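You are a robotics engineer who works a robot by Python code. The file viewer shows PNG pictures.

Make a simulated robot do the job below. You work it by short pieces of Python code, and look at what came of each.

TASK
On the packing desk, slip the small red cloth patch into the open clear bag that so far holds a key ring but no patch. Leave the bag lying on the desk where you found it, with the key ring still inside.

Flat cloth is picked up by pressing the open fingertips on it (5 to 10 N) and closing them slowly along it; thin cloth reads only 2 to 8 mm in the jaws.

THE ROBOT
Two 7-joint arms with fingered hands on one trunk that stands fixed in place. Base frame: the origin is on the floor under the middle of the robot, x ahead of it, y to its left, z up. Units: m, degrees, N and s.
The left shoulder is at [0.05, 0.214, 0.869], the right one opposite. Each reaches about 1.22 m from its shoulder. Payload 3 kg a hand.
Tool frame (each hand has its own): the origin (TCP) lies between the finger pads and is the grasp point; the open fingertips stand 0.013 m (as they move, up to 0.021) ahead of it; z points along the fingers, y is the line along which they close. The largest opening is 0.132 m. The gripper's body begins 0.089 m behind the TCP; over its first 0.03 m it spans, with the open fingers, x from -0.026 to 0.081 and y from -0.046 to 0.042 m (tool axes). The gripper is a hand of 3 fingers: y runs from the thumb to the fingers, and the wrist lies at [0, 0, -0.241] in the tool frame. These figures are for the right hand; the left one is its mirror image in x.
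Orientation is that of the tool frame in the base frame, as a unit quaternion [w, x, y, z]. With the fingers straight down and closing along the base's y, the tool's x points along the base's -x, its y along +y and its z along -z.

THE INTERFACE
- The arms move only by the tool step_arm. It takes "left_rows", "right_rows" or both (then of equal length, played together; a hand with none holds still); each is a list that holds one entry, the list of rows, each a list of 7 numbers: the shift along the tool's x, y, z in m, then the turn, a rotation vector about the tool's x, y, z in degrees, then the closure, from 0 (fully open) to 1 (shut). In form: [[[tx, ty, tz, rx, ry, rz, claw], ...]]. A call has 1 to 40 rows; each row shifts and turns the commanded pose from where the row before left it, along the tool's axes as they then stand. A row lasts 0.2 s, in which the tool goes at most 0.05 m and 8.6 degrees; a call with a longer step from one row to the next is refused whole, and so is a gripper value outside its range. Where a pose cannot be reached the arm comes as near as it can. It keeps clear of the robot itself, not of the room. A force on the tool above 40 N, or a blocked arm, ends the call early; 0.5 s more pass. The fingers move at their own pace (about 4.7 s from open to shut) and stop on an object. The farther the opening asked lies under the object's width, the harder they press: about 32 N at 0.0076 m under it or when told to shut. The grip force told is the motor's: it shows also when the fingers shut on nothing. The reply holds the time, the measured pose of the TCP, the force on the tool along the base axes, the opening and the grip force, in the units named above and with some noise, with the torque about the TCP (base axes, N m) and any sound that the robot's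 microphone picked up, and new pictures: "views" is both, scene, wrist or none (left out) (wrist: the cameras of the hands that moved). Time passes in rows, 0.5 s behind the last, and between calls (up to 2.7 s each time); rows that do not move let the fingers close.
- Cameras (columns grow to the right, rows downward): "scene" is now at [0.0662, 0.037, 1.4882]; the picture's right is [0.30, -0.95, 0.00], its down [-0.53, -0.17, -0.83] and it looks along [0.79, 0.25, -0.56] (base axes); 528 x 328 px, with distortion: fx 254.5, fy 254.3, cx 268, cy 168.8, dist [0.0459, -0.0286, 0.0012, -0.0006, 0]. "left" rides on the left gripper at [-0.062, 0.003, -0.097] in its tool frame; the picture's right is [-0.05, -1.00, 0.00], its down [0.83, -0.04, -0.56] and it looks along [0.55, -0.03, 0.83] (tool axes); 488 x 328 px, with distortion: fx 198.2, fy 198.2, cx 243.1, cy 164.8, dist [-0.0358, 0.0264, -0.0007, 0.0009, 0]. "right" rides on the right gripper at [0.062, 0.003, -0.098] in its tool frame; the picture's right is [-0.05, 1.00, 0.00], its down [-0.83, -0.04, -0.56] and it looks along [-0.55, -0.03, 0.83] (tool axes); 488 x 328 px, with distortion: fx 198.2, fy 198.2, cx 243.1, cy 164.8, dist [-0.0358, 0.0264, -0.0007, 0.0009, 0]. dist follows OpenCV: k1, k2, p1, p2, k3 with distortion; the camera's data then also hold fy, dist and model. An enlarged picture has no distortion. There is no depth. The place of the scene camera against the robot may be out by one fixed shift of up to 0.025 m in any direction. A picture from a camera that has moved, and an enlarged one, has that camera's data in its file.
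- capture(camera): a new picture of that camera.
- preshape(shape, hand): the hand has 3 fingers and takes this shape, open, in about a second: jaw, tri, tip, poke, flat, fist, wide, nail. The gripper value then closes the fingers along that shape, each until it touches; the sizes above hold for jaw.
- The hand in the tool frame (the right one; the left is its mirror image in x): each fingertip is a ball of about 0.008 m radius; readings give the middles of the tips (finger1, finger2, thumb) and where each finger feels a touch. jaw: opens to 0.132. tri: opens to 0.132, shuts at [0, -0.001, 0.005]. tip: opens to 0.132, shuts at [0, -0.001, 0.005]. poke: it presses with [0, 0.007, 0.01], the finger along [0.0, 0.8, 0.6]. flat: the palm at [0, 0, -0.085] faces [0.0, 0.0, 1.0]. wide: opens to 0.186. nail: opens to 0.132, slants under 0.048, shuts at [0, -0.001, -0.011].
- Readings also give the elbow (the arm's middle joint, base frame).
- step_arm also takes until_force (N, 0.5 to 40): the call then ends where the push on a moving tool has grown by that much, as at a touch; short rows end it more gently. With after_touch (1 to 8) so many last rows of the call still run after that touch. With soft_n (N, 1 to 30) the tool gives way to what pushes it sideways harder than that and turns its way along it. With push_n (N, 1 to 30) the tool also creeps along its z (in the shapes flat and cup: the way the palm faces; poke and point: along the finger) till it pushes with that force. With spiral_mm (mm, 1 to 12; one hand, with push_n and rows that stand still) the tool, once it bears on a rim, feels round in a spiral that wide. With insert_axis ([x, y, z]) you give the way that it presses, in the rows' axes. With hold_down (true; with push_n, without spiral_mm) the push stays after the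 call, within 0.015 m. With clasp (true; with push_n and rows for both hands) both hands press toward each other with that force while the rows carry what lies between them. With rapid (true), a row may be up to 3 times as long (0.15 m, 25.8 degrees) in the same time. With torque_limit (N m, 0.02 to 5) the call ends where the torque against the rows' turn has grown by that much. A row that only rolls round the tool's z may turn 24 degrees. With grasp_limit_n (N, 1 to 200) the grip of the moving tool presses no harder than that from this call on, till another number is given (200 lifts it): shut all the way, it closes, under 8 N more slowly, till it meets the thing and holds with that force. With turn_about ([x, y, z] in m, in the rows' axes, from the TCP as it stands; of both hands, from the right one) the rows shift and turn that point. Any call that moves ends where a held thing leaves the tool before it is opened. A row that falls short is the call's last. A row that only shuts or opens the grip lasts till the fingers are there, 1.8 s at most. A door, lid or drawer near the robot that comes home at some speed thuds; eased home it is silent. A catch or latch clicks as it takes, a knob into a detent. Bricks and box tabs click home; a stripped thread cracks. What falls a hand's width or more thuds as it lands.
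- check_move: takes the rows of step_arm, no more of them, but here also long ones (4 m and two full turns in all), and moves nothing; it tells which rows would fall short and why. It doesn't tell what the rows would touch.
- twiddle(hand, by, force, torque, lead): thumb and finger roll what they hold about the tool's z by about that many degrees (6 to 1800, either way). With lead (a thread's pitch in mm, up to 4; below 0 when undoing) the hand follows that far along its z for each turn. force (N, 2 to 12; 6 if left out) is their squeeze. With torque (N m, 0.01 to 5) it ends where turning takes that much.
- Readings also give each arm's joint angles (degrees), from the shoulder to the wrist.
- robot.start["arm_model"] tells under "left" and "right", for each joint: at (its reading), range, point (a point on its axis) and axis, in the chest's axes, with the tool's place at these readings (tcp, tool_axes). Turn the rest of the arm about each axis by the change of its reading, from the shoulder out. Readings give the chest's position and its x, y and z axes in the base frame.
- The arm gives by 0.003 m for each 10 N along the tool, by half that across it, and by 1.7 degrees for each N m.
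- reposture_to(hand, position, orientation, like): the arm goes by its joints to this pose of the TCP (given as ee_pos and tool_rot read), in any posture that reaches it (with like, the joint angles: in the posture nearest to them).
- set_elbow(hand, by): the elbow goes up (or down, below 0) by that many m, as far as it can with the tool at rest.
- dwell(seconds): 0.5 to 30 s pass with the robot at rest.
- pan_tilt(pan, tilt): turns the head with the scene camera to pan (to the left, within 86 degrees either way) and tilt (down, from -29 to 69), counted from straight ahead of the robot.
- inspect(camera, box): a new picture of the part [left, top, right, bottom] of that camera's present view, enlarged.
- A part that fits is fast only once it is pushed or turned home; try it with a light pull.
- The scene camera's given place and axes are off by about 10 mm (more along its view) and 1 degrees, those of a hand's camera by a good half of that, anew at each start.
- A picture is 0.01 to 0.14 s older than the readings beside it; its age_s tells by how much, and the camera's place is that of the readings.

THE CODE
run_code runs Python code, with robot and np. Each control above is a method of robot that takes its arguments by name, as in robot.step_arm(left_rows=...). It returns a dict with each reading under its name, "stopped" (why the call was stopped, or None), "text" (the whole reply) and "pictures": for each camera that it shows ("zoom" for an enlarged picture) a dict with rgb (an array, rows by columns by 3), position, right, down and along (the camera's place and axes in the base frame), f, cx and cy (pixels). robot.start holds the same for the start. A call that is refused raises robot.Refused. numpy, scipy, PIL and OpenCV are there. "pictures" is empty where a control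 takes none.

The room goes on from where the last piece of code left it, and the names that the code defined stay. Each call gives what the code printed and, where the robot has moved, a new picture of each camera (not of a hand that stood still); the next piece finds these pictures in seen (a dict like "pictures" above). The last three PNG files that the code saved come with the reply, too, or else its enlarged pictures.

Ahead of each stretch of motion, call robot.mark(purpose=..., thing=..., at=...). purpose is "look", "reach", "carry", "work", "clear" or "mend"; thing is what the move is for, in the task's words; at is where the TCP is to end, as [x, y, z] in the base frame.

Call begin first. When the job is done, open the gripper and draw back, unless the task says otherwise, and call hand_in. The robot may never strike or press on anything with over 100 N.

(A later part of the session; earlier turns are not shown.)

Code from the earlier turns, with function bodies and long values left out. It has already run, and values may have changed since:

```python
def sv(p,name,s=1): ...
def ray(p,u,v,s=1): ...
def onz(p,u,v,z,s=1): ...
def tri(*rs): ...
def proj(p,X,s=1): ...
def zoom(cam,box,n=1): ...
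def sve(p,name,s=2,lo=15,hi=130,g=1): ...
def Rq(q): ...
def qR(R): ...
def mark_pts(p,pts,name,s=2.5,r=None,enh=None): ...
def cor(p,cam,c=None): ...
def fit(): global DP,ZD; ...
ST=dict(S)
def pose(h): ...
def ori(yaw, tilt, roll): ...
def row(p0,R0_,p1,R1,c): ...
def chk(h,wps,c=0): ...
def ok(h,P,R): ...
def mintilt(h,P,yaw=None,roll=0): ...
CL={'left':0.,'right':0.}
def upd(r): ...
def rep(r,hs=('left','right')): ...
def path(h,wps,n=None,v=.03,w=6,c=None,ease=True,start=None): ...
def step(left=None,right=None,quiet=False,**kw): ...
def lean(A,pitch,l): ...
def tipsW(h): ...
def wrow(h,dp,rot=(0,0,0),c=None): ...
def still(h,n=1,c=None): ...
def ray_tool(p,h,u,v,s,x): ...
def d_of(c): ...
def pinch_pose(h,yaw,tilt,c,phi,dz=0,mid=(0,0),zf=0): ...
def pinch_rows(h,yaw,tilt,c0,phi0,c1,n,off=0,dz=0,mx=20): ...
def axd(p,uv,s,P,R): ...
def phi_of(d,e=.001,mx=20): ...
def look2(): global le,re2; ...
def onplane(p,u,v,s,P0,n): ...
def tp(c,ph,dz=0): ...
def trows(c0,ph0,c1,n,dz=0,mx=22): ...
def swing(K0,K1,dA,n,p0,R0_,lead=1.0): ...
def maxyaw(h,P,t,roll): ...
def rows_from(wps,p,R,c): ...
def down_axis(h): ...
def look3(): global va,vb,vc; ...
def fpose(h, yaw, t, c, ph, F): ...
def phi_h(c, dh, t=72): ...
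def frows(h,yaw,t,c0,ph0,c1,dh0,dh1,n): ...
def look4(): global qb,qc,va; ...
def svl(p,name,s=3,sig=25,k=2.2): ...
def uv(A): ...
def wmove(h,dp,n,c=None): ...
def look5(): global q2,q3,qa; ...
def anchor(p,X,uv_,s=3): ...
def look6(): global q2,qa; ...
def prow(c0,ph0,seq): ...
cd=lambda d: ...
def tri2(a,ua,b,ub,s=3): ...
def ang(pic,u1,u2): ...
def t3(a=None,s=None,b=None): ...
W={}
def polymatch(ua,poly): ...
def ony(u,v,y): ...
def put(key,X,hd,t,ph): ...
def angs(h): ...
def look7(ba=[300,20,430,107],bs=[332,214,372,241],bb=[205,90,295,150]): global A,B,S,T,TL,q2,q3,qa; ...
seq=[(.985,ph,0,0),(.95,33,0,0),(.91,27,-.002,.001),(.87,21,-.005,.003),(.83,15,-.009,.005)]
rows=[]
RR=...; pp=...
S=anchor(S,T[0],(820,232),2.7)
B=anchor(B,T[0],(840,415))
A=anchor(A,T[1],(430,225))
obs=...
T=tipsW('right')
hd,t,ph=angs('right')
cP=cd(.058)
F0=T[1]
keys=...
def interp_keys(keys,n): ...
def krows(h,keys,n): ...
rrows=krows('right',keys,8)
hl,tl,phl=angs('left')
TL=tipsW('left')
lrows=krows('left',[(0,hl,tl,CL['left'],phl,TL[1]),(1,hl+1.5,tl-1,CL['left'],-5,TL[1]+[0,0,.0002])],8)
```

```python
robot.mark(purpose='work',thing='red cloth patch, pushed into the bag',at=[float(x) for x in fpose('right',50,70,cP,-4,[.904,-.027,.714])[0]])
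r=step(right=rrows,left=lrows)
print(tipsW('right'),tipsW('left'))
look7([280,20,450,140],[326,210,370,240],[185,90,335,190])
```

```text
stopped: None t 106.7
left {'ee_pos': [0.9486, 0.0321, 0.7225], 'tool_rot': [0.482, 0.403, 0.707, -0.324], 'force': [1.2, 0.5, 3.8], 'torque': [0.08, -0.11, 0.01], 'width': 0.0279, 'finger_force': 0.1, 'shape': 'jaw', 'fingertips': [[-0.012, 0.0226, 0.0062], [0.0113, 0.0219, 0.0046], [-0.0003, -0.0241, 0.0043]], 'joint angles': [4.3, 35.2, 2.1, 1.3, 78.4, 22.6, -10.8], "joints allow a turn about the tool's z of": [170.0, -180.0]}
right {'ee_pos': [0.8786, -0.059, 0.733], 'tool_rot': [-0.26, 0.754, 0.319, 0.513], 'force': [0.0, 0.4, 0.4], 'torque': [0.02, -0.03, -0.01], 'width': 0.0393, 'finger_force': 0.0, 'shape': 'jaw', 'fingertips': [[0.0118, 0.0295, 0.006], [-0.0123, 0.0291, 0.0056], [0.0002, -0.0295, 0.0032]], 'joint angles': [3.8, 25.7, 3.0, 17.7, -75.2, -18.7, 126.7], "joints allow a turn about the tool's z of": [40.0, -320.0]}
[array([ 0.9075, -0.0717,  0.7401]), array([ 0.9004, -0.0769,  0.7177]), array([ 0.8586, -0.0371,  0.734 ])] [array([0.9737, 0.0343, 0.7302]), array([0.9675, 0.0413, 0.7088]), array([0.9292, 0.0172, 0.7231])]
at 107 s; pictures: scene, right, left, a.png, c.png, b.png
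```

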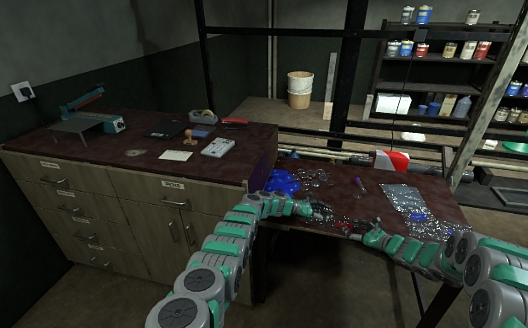

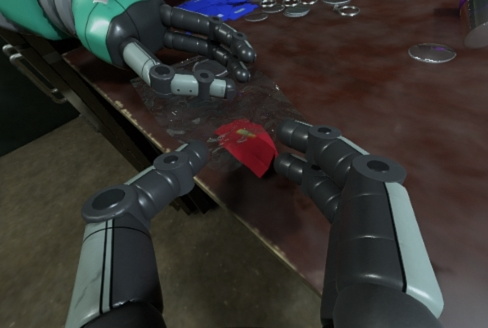

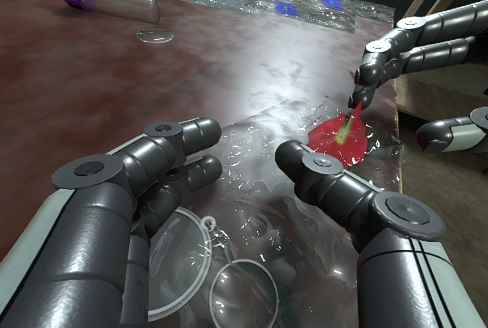

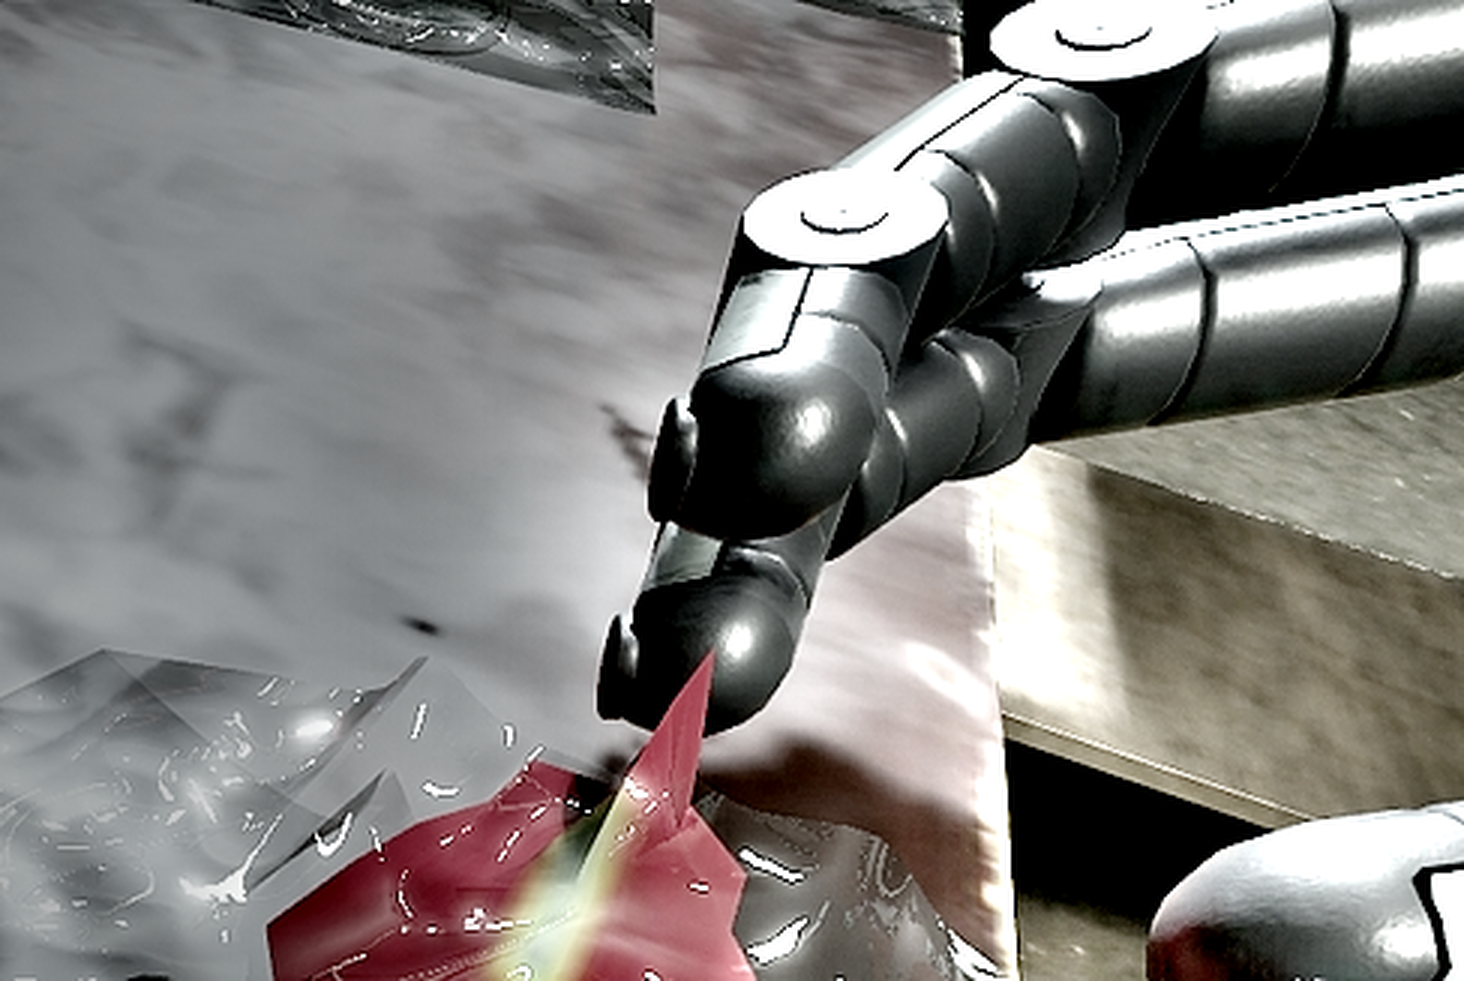

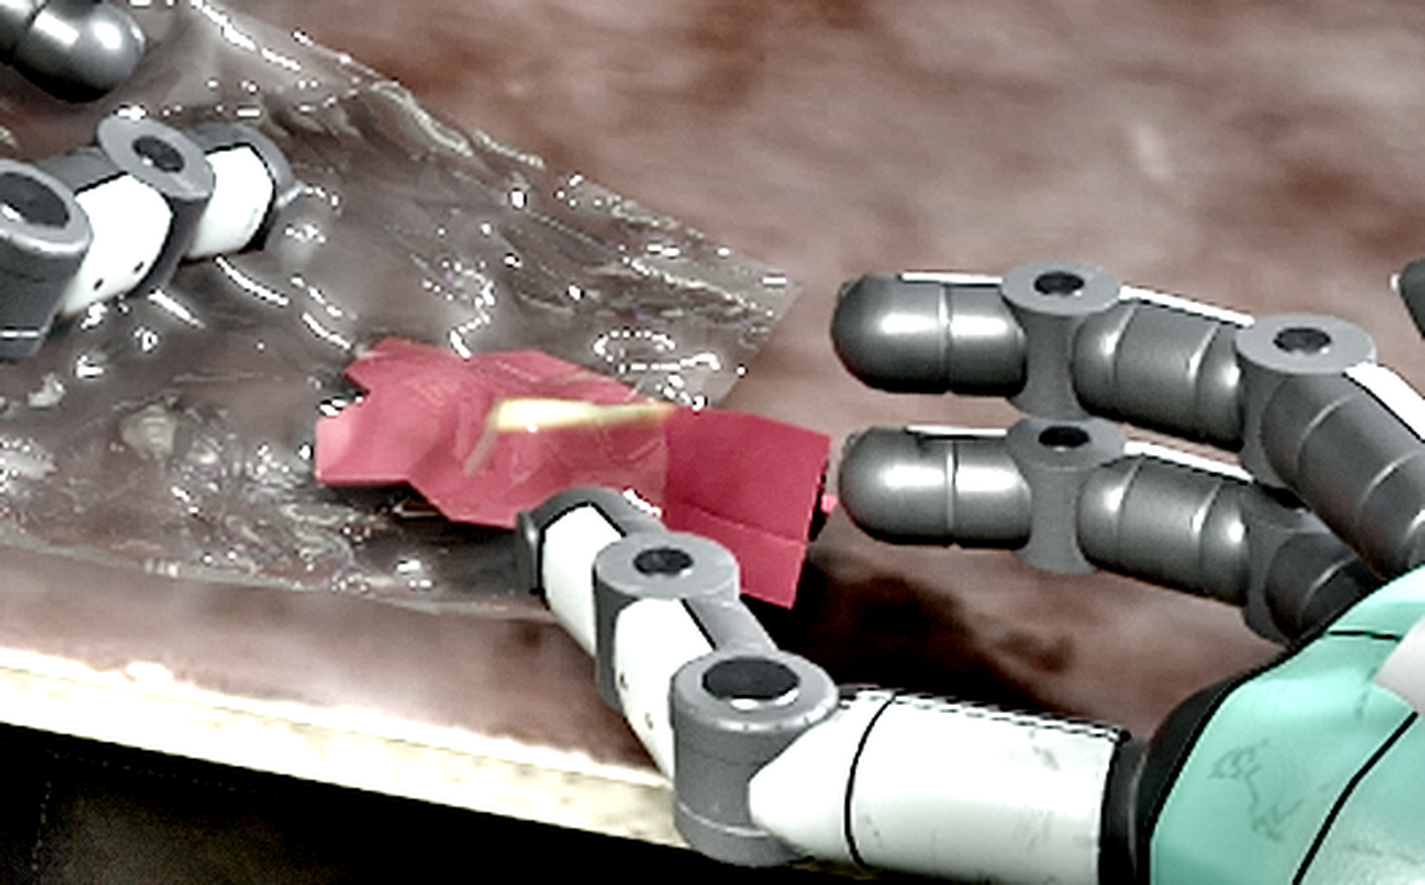

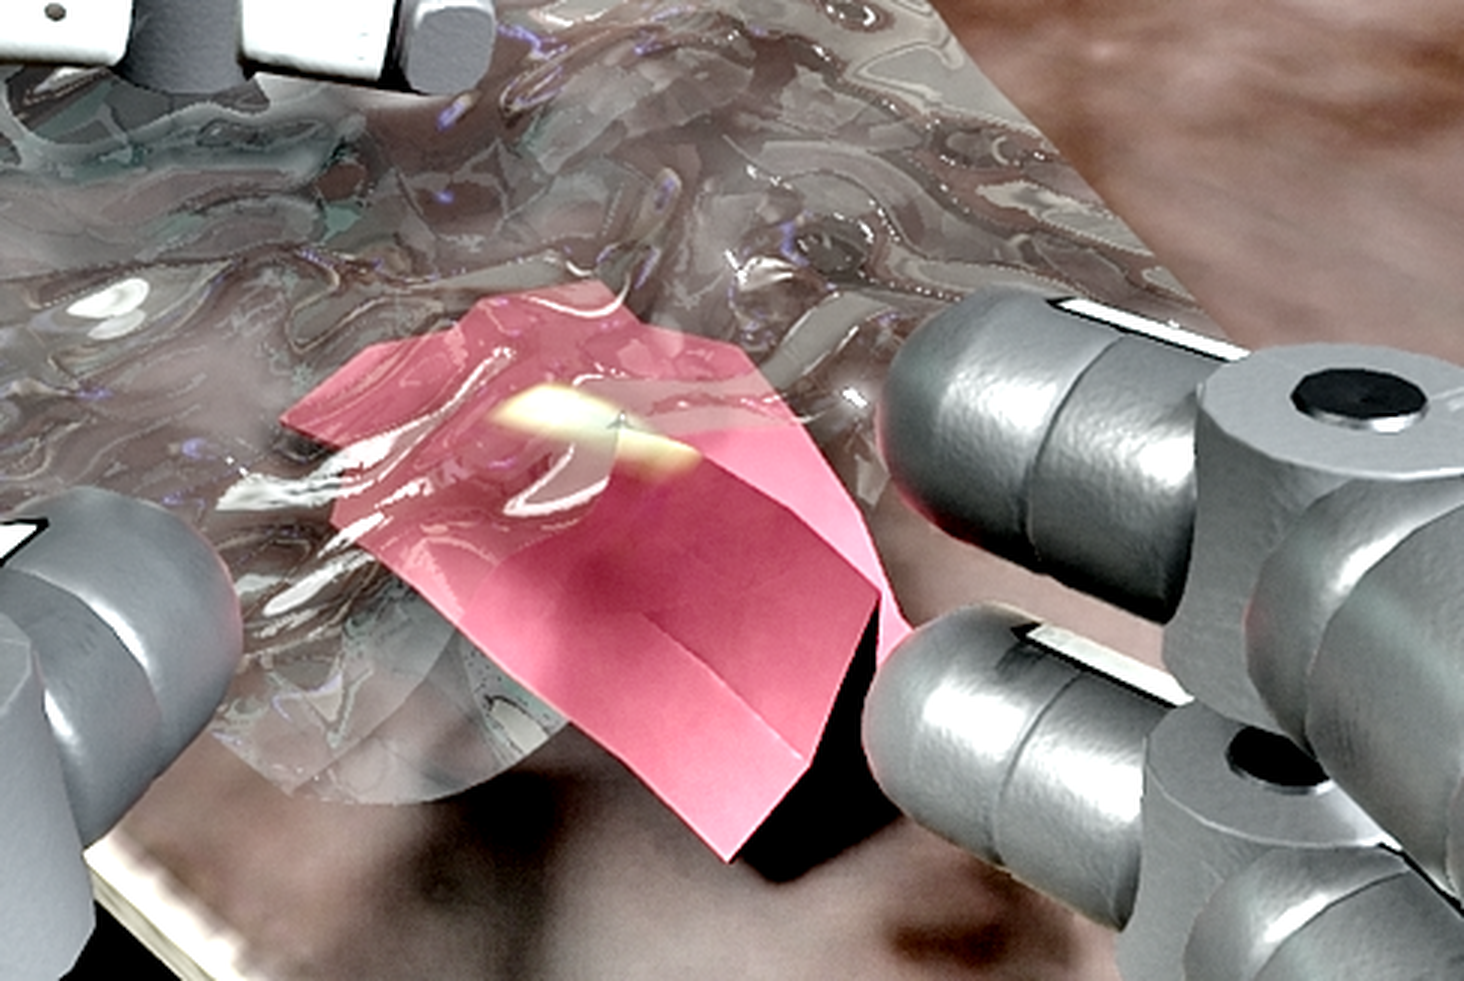

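```python
S=anchor(S,T[1],(895,487),2.7);B=anchor(B,T[1],(968,722));A=anchor(A,T[1],(708,650))
obs={'fin':((713,652),(829,436),(879,597)),'fb':((693,808),(805,546),(807,765)),'rl':((745,873),(792,607),(730,860)),'toplip':((632,780),(665,420),(618,425)),'FL':(None,(316,480),(280,418)),'FR':(None,(386,338),(600,280)),'farcorner':((103,650),(802,283),None)}
for k,v in obs.items():
    X,e=t3(*v);W[k]=X;print(k,X,e)
G=W['fin']*.42+W['fb']*.58;print(G,T[1])
u=np.array([np.cos(np.radians(78)),np.sin(np.radians(78)),0])
p,R=pose('right')
wp=[G-u*.010]+[G-u*.010+u*.005*i-np.array([0,0,.0003*i]) for i in range(1,7)]
print(wp[0]-T[1])
assert np.linalg.norm(wp[0]-T[1])<.012
rows=rows_from([(p+w-T[1],R) for w in wp],p,R,cP)
r=step(right=rows)
print(tipsW('right'),ST['left_force'],ST['left_width'])
look7([270,70,420,175],[324,210,368,240],[185,90,335,190])
```

```text
fin [ 0.9017 -0.0673  0.7225] [0.0004 0.0005 0.0003]
fb [ 0.895  -0.0667  0.7079] [0.0005 0.0003 0.0002]
rl [ 0.8871 -0.0662  0.7036] [0.0004 0.0004 0.0003]
toplip [ 0.9023 -0.0439  0.7208] [0.0021 0.0022 0.0026]
FL [ 0.8937 -0.0016  0.7014] [0.0003 0.0003]
FR [ 0.9279 -0.0084  0.6987] [0.0002 0.0002]
farcorner [ 0.9558 -0.0646  0.7005] [0. 0.]
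[ 0.8978 -0.0669  0.714 ] [ 0.9004 -0.0769  0.7177]
[-0.0047  0.0002 -0.0036]
stopped: None t 108.6
right {'ee_pos': [0.8807, -0.0308, 0.728], 'tool_rot': [-0.26, 0.754, 0.32, 0.511], 'force': [0.1, 0.2, -0.4], 'torque': [-0.03, 0.02, 0.01], 'width': 0.0398, 'finger_force': 0.0, 'shape': 'jaw', 'fingertips': [[0.0118, 0.0295, 0.006], [-0.0123, 0.0291, 0.0056], [0.0002, -0.0295, 0.0032]], 'joint angles': [1.6, 25.9, 2.6, 17.6, -72.2, -18.3, 125.9], "joints allow a turn about the tool's z of": [40.0, -320.0]}
[array([ 0.9096, -0.0434,  0.7351]), array([ 0.9025, -0.0486,  0.7127]), array([ 0.8606, -0.009 ,  0.729 ])] [-0.4, -0.7, 4.2] 0.0285
at 109 s; pictures: scene, right, a.png, c.png, b.png
```

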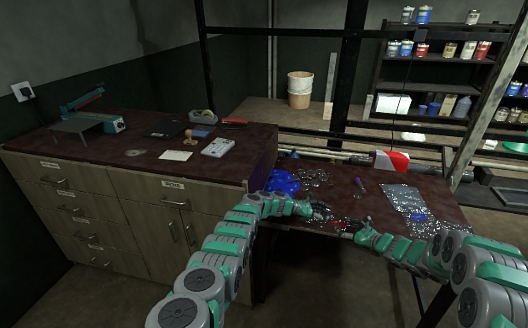

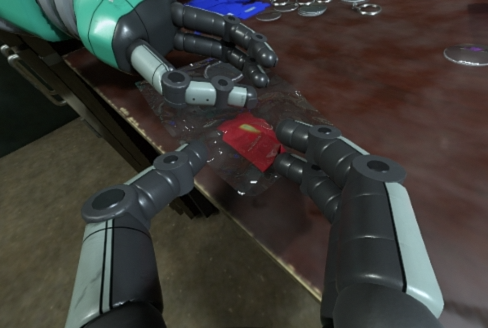

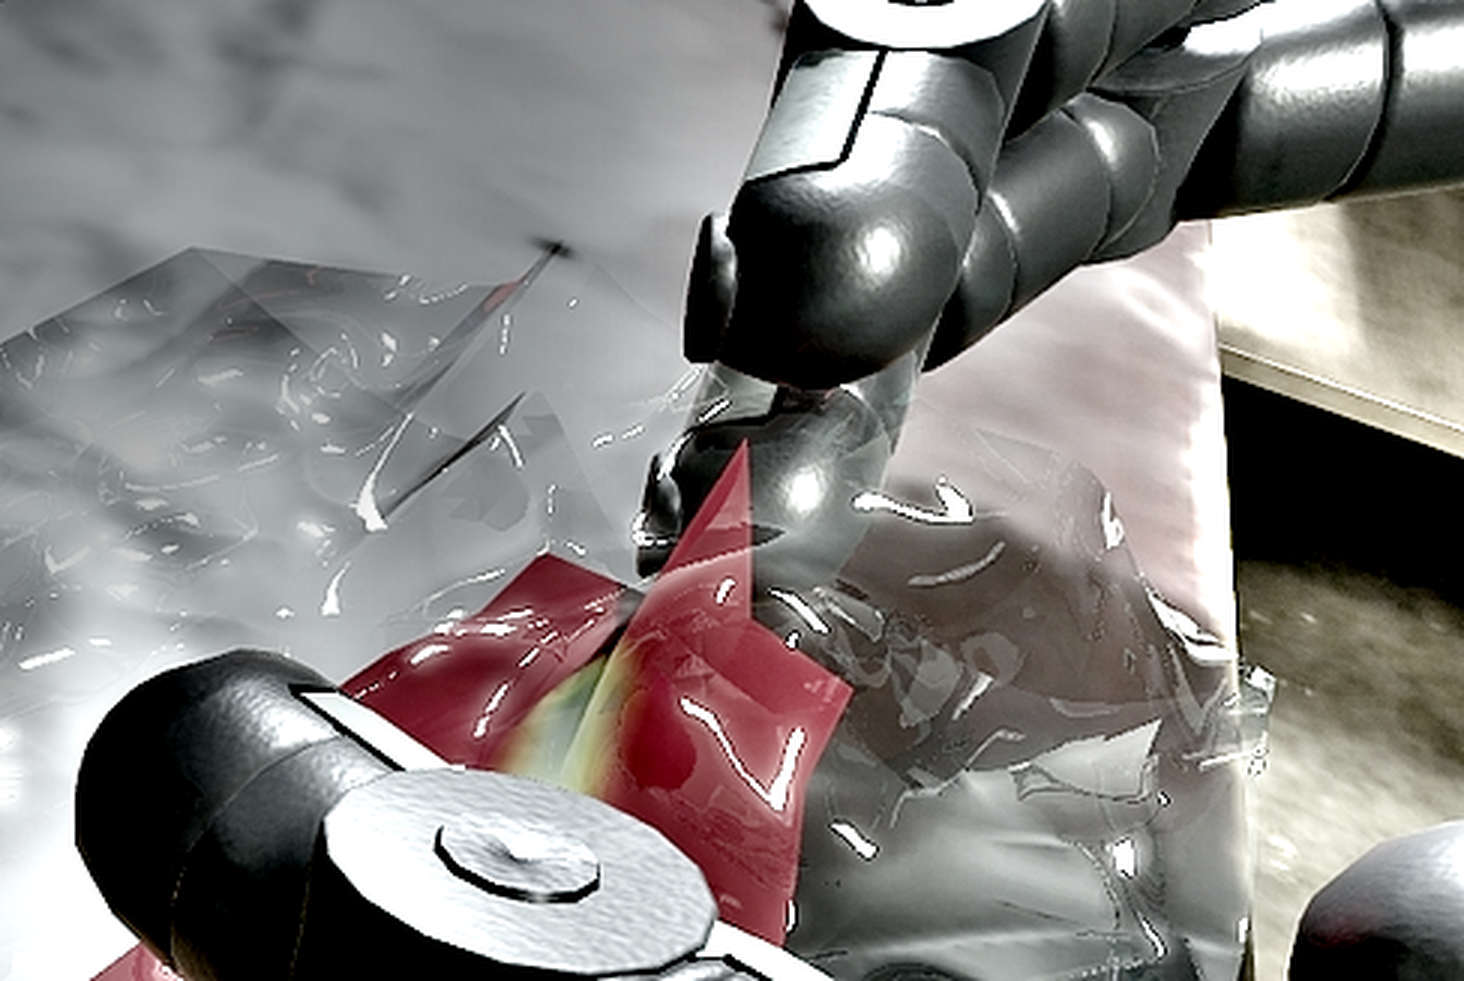

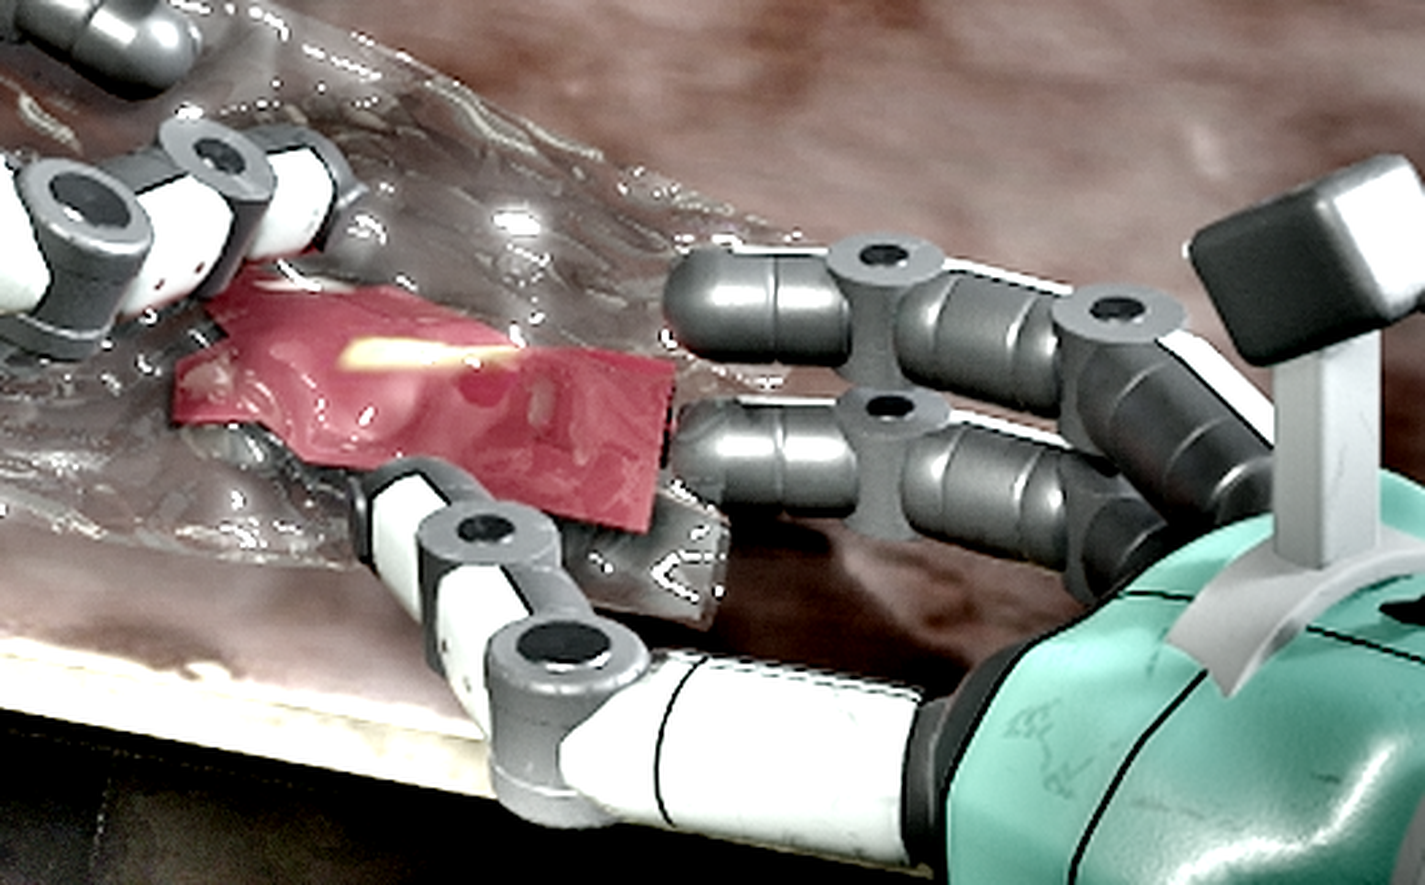

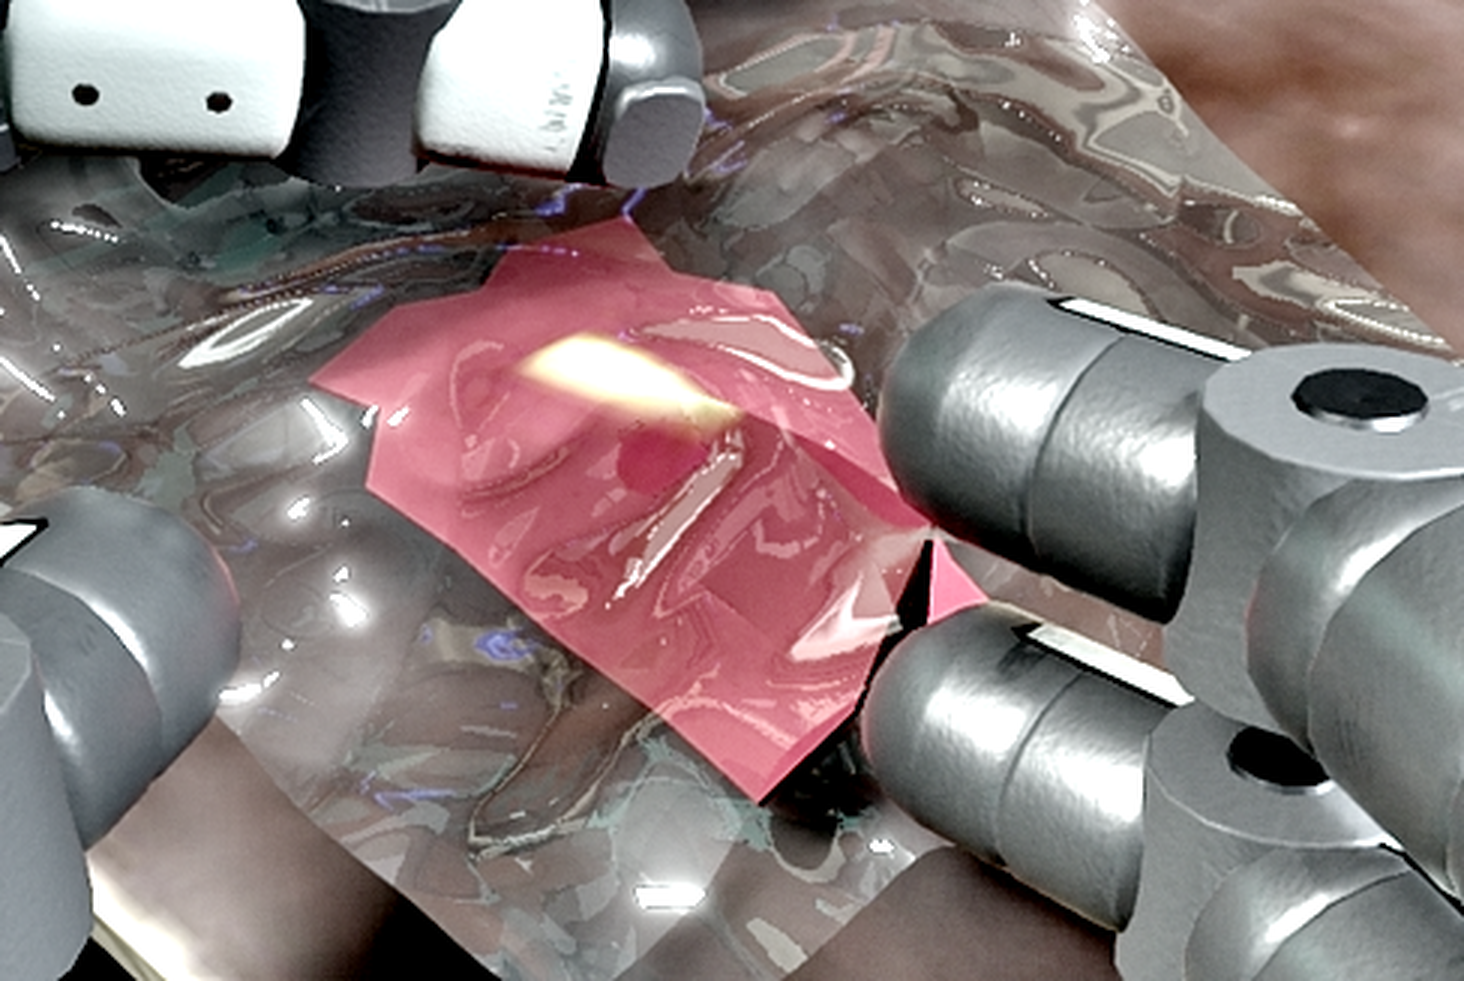

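```python
u=np.array([np.cos(np.radians(77)),np.sin(np.radians(77)),0])
rows=wmove('right',u*.008+[.001,0,.001],2)+wmove('right',u*.018+[0,0,-.001],4)
r=step(right=rows)
print(tipsW('right'),ST['left_force'],ST['left_width'])
look7([230,70,430,220],[320,208,366,240],[175,80,345,195])
```

```text
stopped: None t 110.4
right {'ee_pos': [0.8868, -0.0047, 0.7264], 'tool_rot': [-0.26, 0.754, 0.32, 0.511], 'force': [-0.1, -0.5, 0.0], 'torque': [-0.02, 0.03, -0.01], 'width': 0.0398, 'finger_force': 0.1, 'shape': 'jaw', 'fingertips': [[0.0118, 0.0295, 0.006], [-0.0123, 0.0291, 0.0056], [0.0002, -0.0295, 0.0032]], 'joint angles': [-0.2, 26.2, 2.0, 17.1, -70.0, -17.8, 126.5], "joints allow a turn about the tool's z of": [40.0, -330.0]}
[array([ 0.9157, -0.0173,  0.7335]), array([ 0.9086, -0.0225,  0.7111]), array([0.8667, 0.0171, 0.7274])] [-0.2, -0.2, 4.1] 0.0283
at 110 s; pictures: scene, right, a.png, c.png, b.png
```

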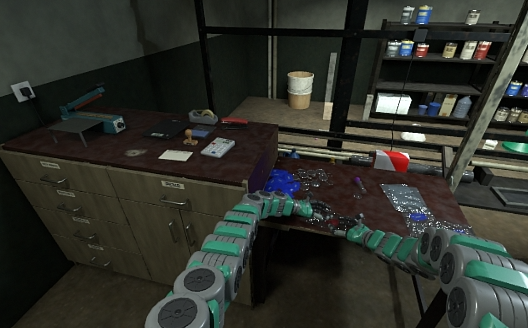

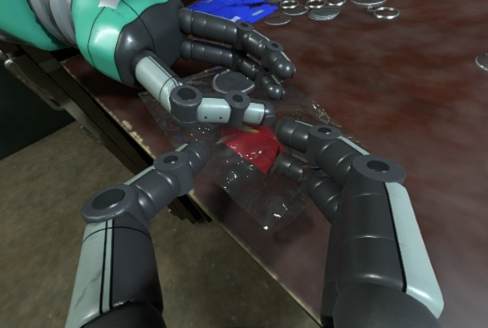

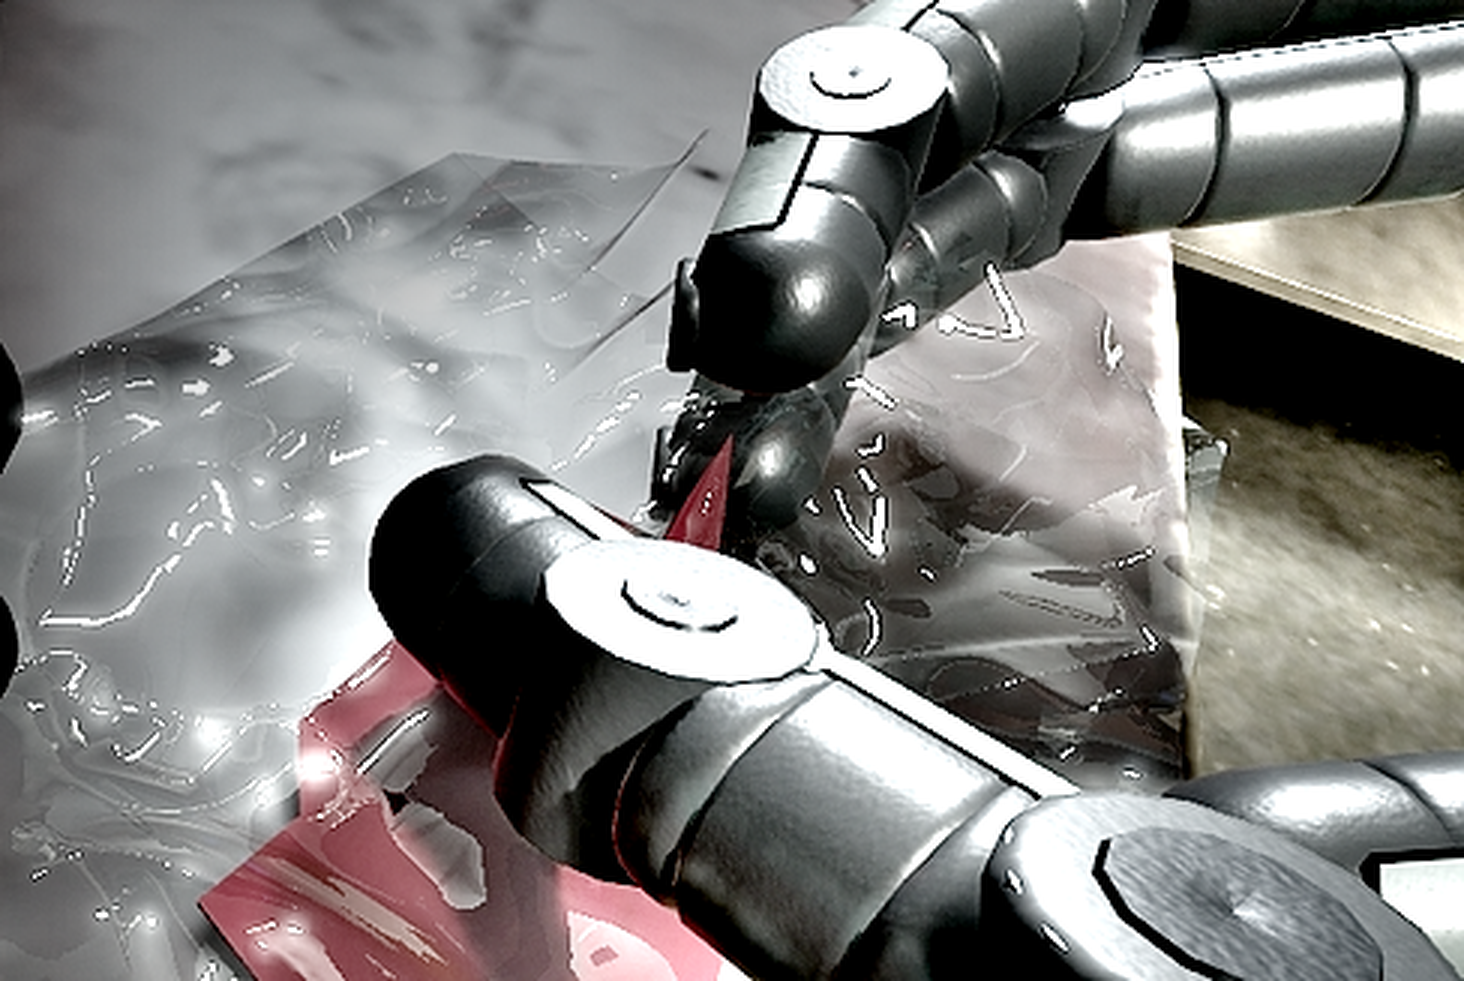

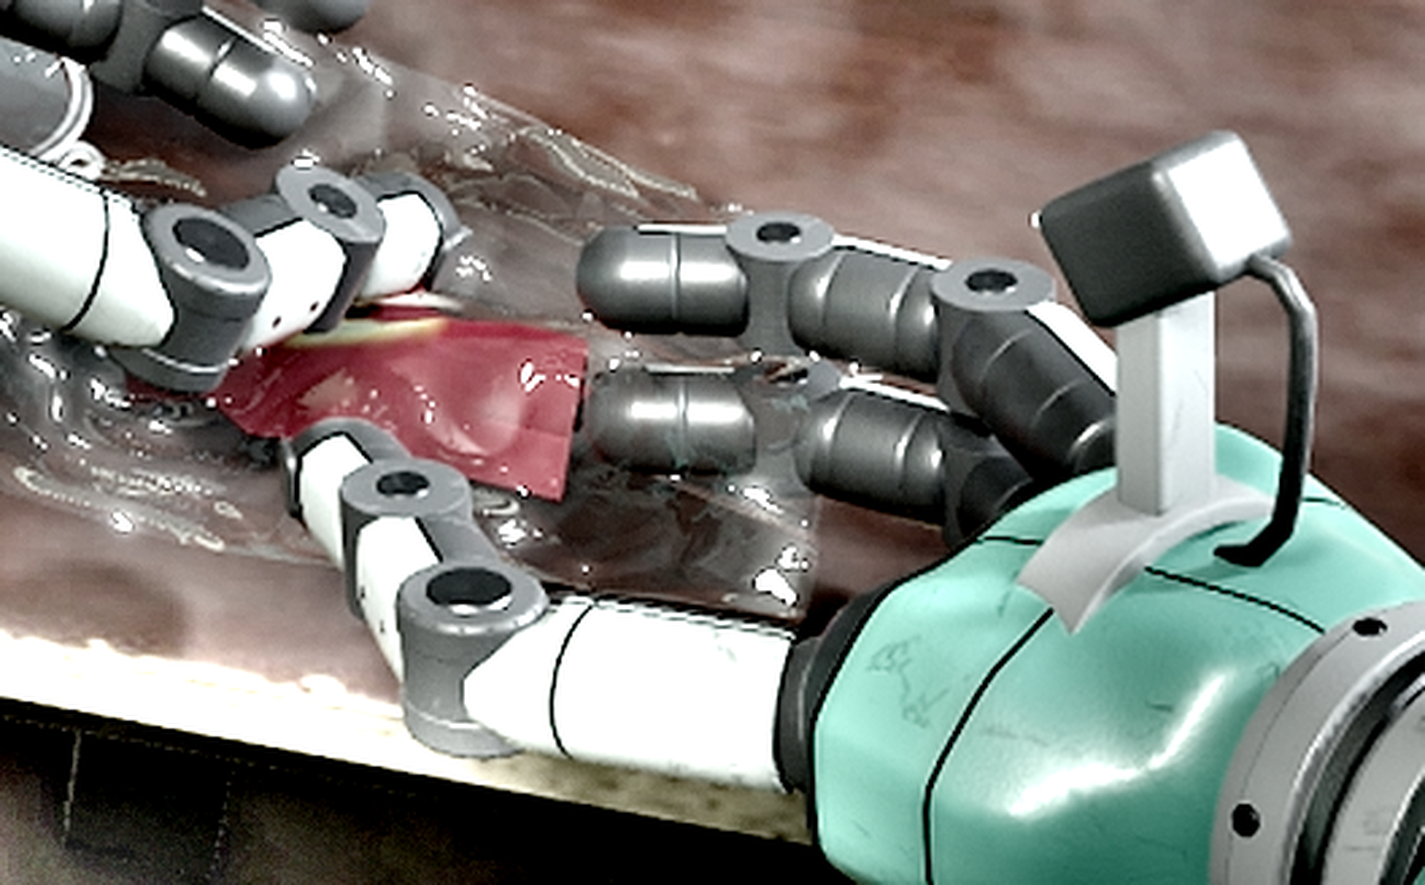

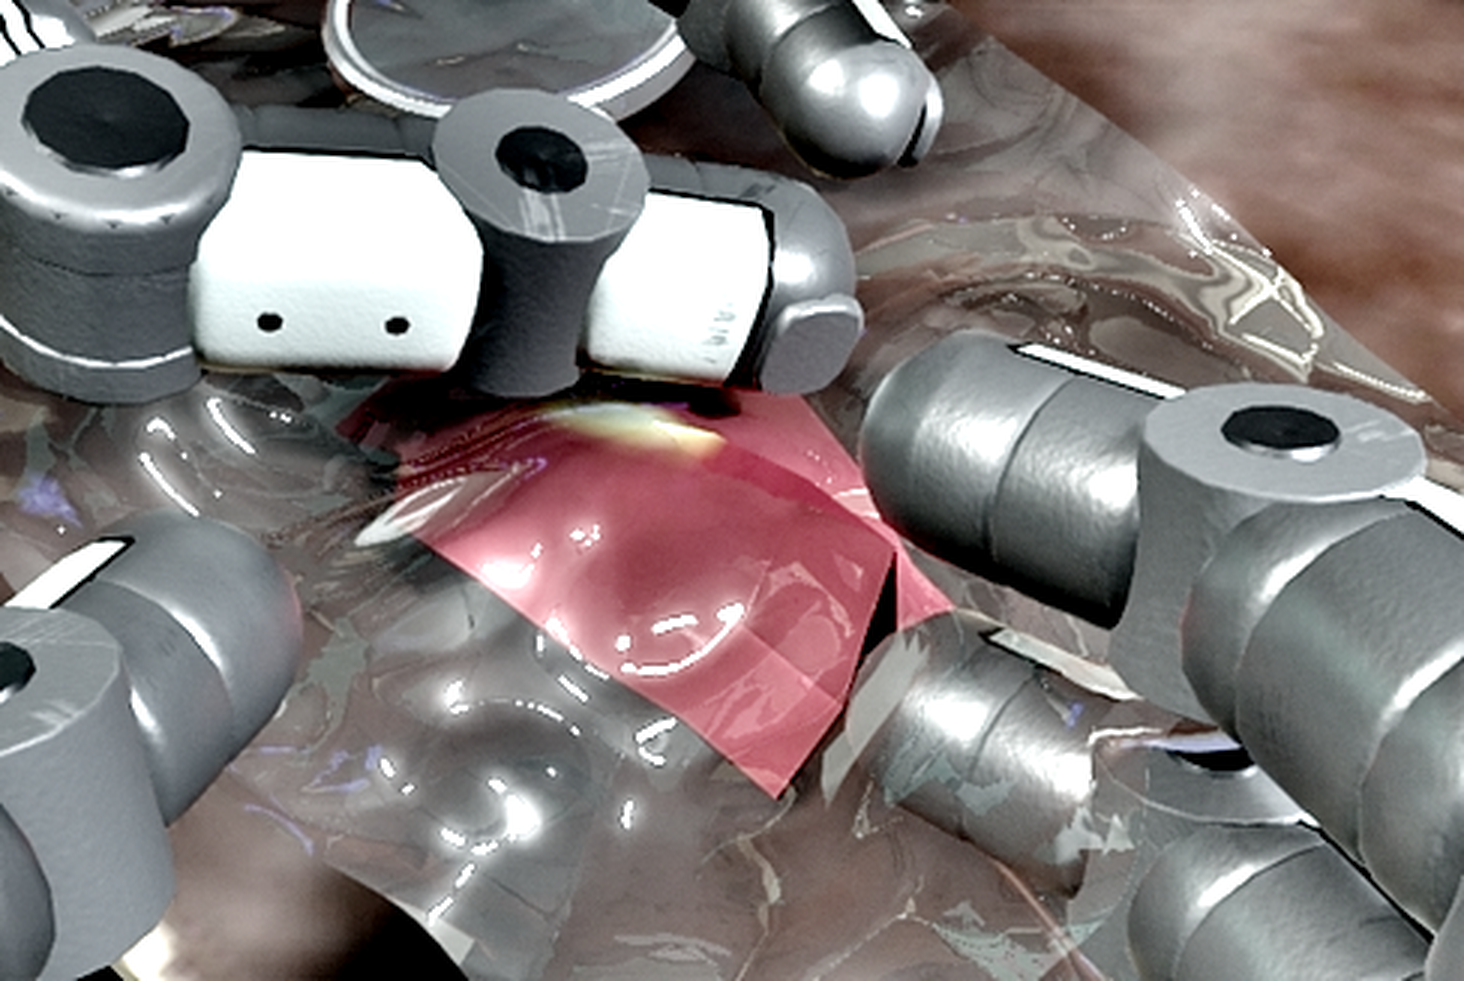

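```python
print(robot.start['right_ee_pos'],robot.start['left_ee_pos'])
p,R=pose('right')
u=np.array([np.cos(np.radians(78)),np.sin(np.radians(78)),0])
wp=[p-u*s+[0,0,z] for s,z in [(.004,.0005),(.010,.001),(.018,.0015),(.027,.002),(.037,.002),(.048,.003),(.062,.006)]]
rows=rows_from([(w,R) for w in wp],p,R,cP)
PK=np.array([.80,-.28,.84])
rows+=path('right',[(PK,ori(20,65,180))],n=13,c=.2,start=(wp[-1],R))
print(robot.check_move(right_rows=[rows])['text'])
robot.mark(purpose='clear',thing='red cloth patch and bag',at=[float(x) for x in PK])
r=step(right=rows)
print(ST['left_force'],ST['left_width'])
qa=zoom('left',[130,70,450,290],3);svl(qa,'a.png',3,40,1.6)
q3=zoom('scene',[302,196,366,240],4);svl(q3,'c.png',2.7,40,1.8)
```

```text
[0.6478, -0.1869, 0.9387] [0.5853, 0.2349, 0.9559]
every row is in reach
right fingertips at the last pose, as now bent (base frame): [[0.821, -0.304, 0.849], [0.812, -0.307, 0.827], [0.795, -0.252, 0.839]]
stopped: None t 114.9
right {'ee_pos': [0.8037, -0.2804, 0.8409], 'tool_rot': [-0.095, 0.829, 0.149, 0.53], 'force': [0.0, -0.7, 0.1], 'torque': [0.03, 0.02, -0.01], 'width': 0.1011, 'finger_force': 0.1, 'shape': 'jaw', 'fingertips': [[0.0115, 0.0599, 0.0054], [-0.0122, 0.0606, 0.0047], [0.0, -0.0613, 0.0045]], 'joint angles': [8.7, 16.0, 17.3, 27.5, -61.5, -12.5, 93.2], "joints allow a turn about the tool's z of": [80.0, -310.0]}
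[-1.6, 0.0, 4.1] 0.0284
at 115 s; pictures: scene, right, a.png, c.png
```

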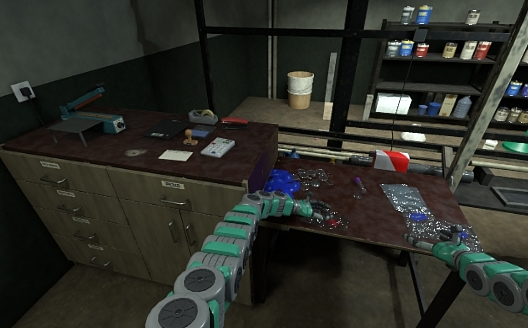

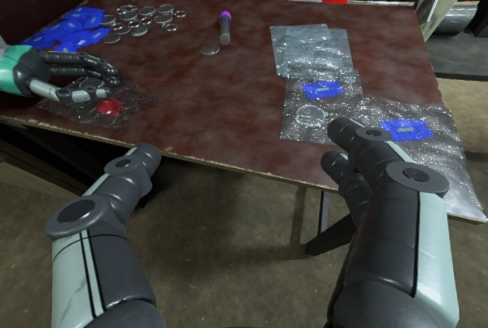

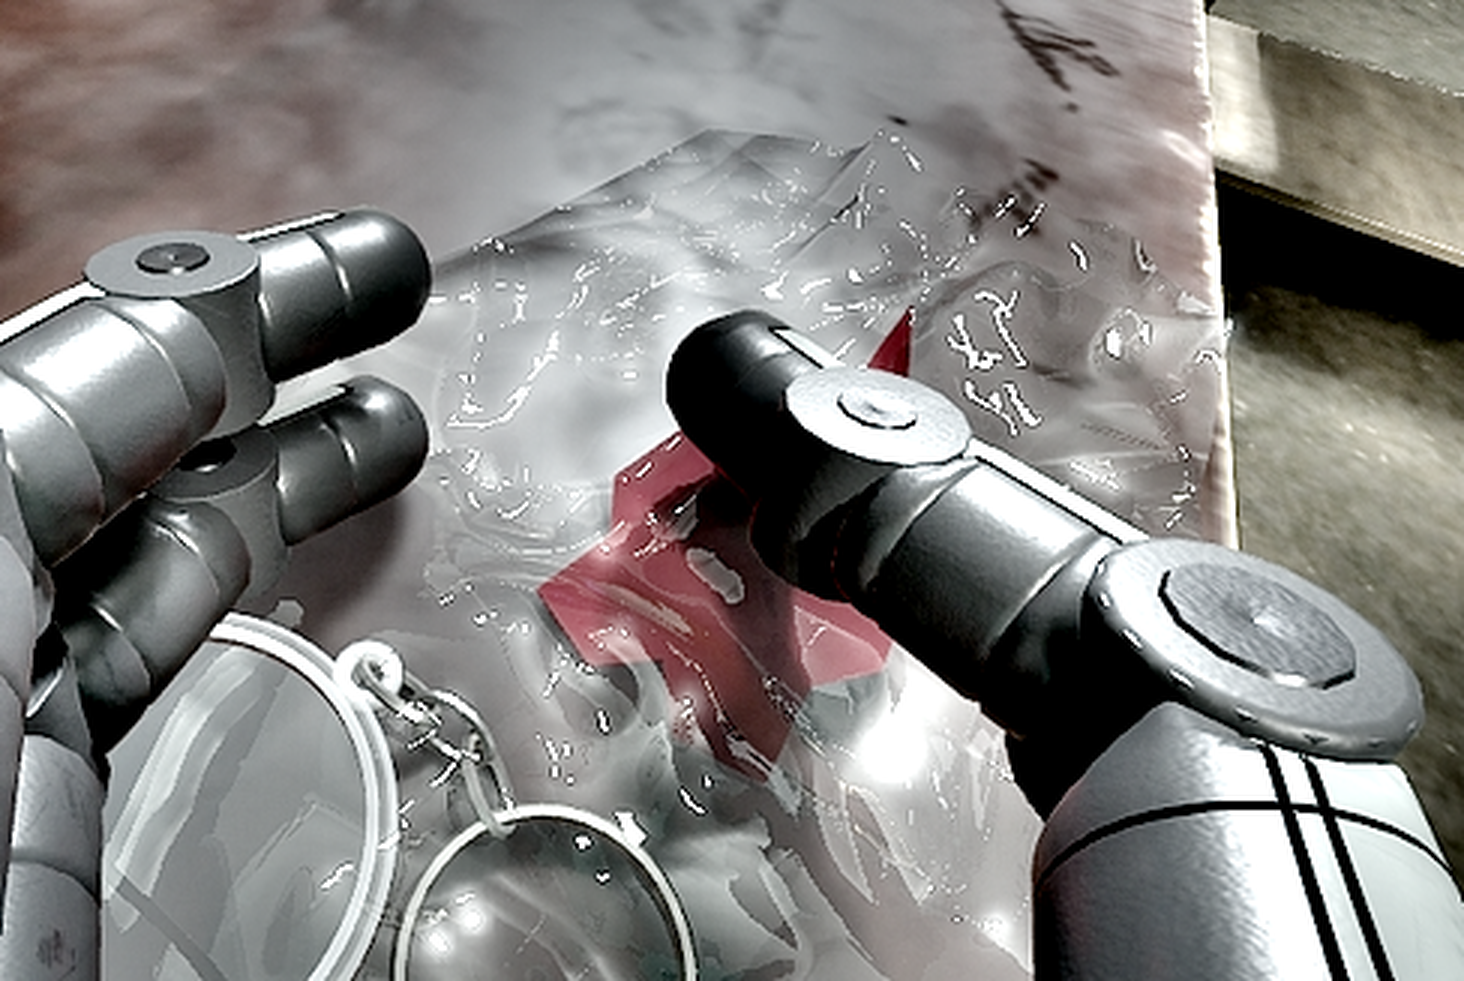

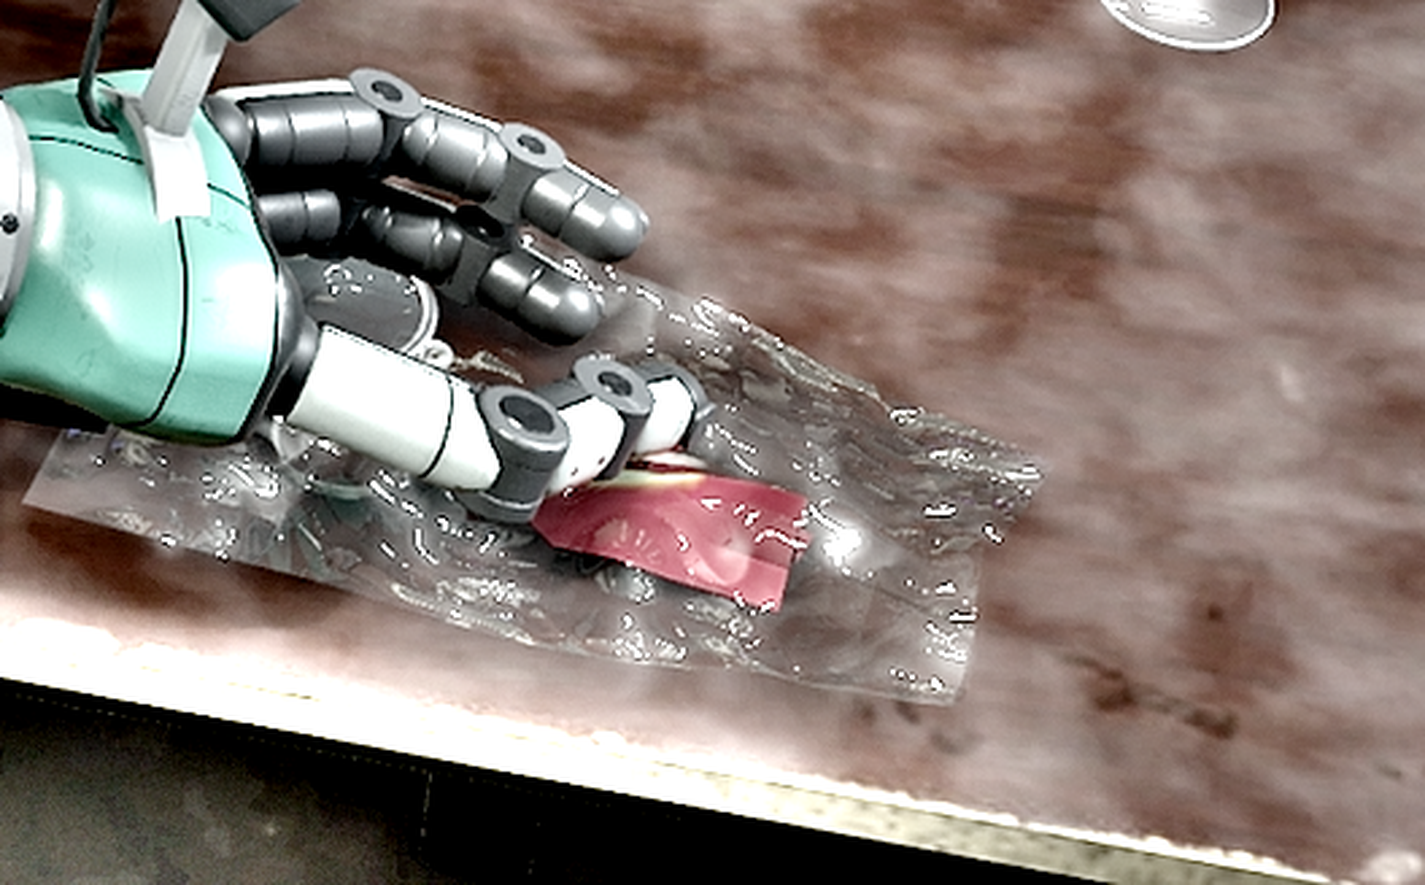

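```python
TL=tipsW('left');print(TL,angs('left'))
S=cor(q3,'scene');print([proj(S,t,2.7) for t in TL]);S=anchor(S,TL[0],(612,228),2.7);offS=S['position']-cor(q3,'scene')['position'];print(offS)
for nm,u,v,z in [('rear near',22,503,.701),('mouth near',952,705,.712),('mouth far',1048,470,.701),('near seam',560,650,.705),('near seam',700,668,.707),('near seam',350,588,.703),('far seam',600,268,.703),('far seam',800,352,.703),('patch shL',548,545,.703),('patch rl',778,613,.704),('patch l',650,570,.704),('fob',370,310,.703)]:
    print(nm,onz(S,u,v,z,2.7))
q2=zoom('right',[60,70,170,143],4);svl(q2,'b.png',3,40,2)
```

```text
[array([0.9741, 0.034 , 0.7302]), array([0.9688, 0.0405, 0.708 ]), array([0.9296, 0.0168, 0.7231])] (np.float64(-63.47655146008776), np.float64(71.13864874390215), np.float64(-4.231455541288478))
[array([613.7793, 220.8794]), array([568.3322, 306.2611]), array([666.9248, 398.8314])]
[ 0.0011 -0.0001  0.0013]
rear near [0.8826 0.1433 0.701 ]
mouth near [ 0.8733 -0.0473  0.712 ]
mouth far [ 0.9591 -0.0634  0.701 ]
near seam [0.8712 0.0292 0.705 ]
near seam [0.873  0.0015 0.707 ]
near seam [0.8774 0.0729 0.703 ]
far seam [0.9915 0.0353 0.703 ]
far seam [ 0.9776 -0.0097  0.703 ]
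patch shL [0.9023 0.0354 0.703 ]
patch rl [ 0.8963 -0.0123  0.704 ]
patch l [0.9005 0.0142 0.704 ]
fob [0.9623 0.0821 0.703 ]
at 115 s; pictures: b.png
```

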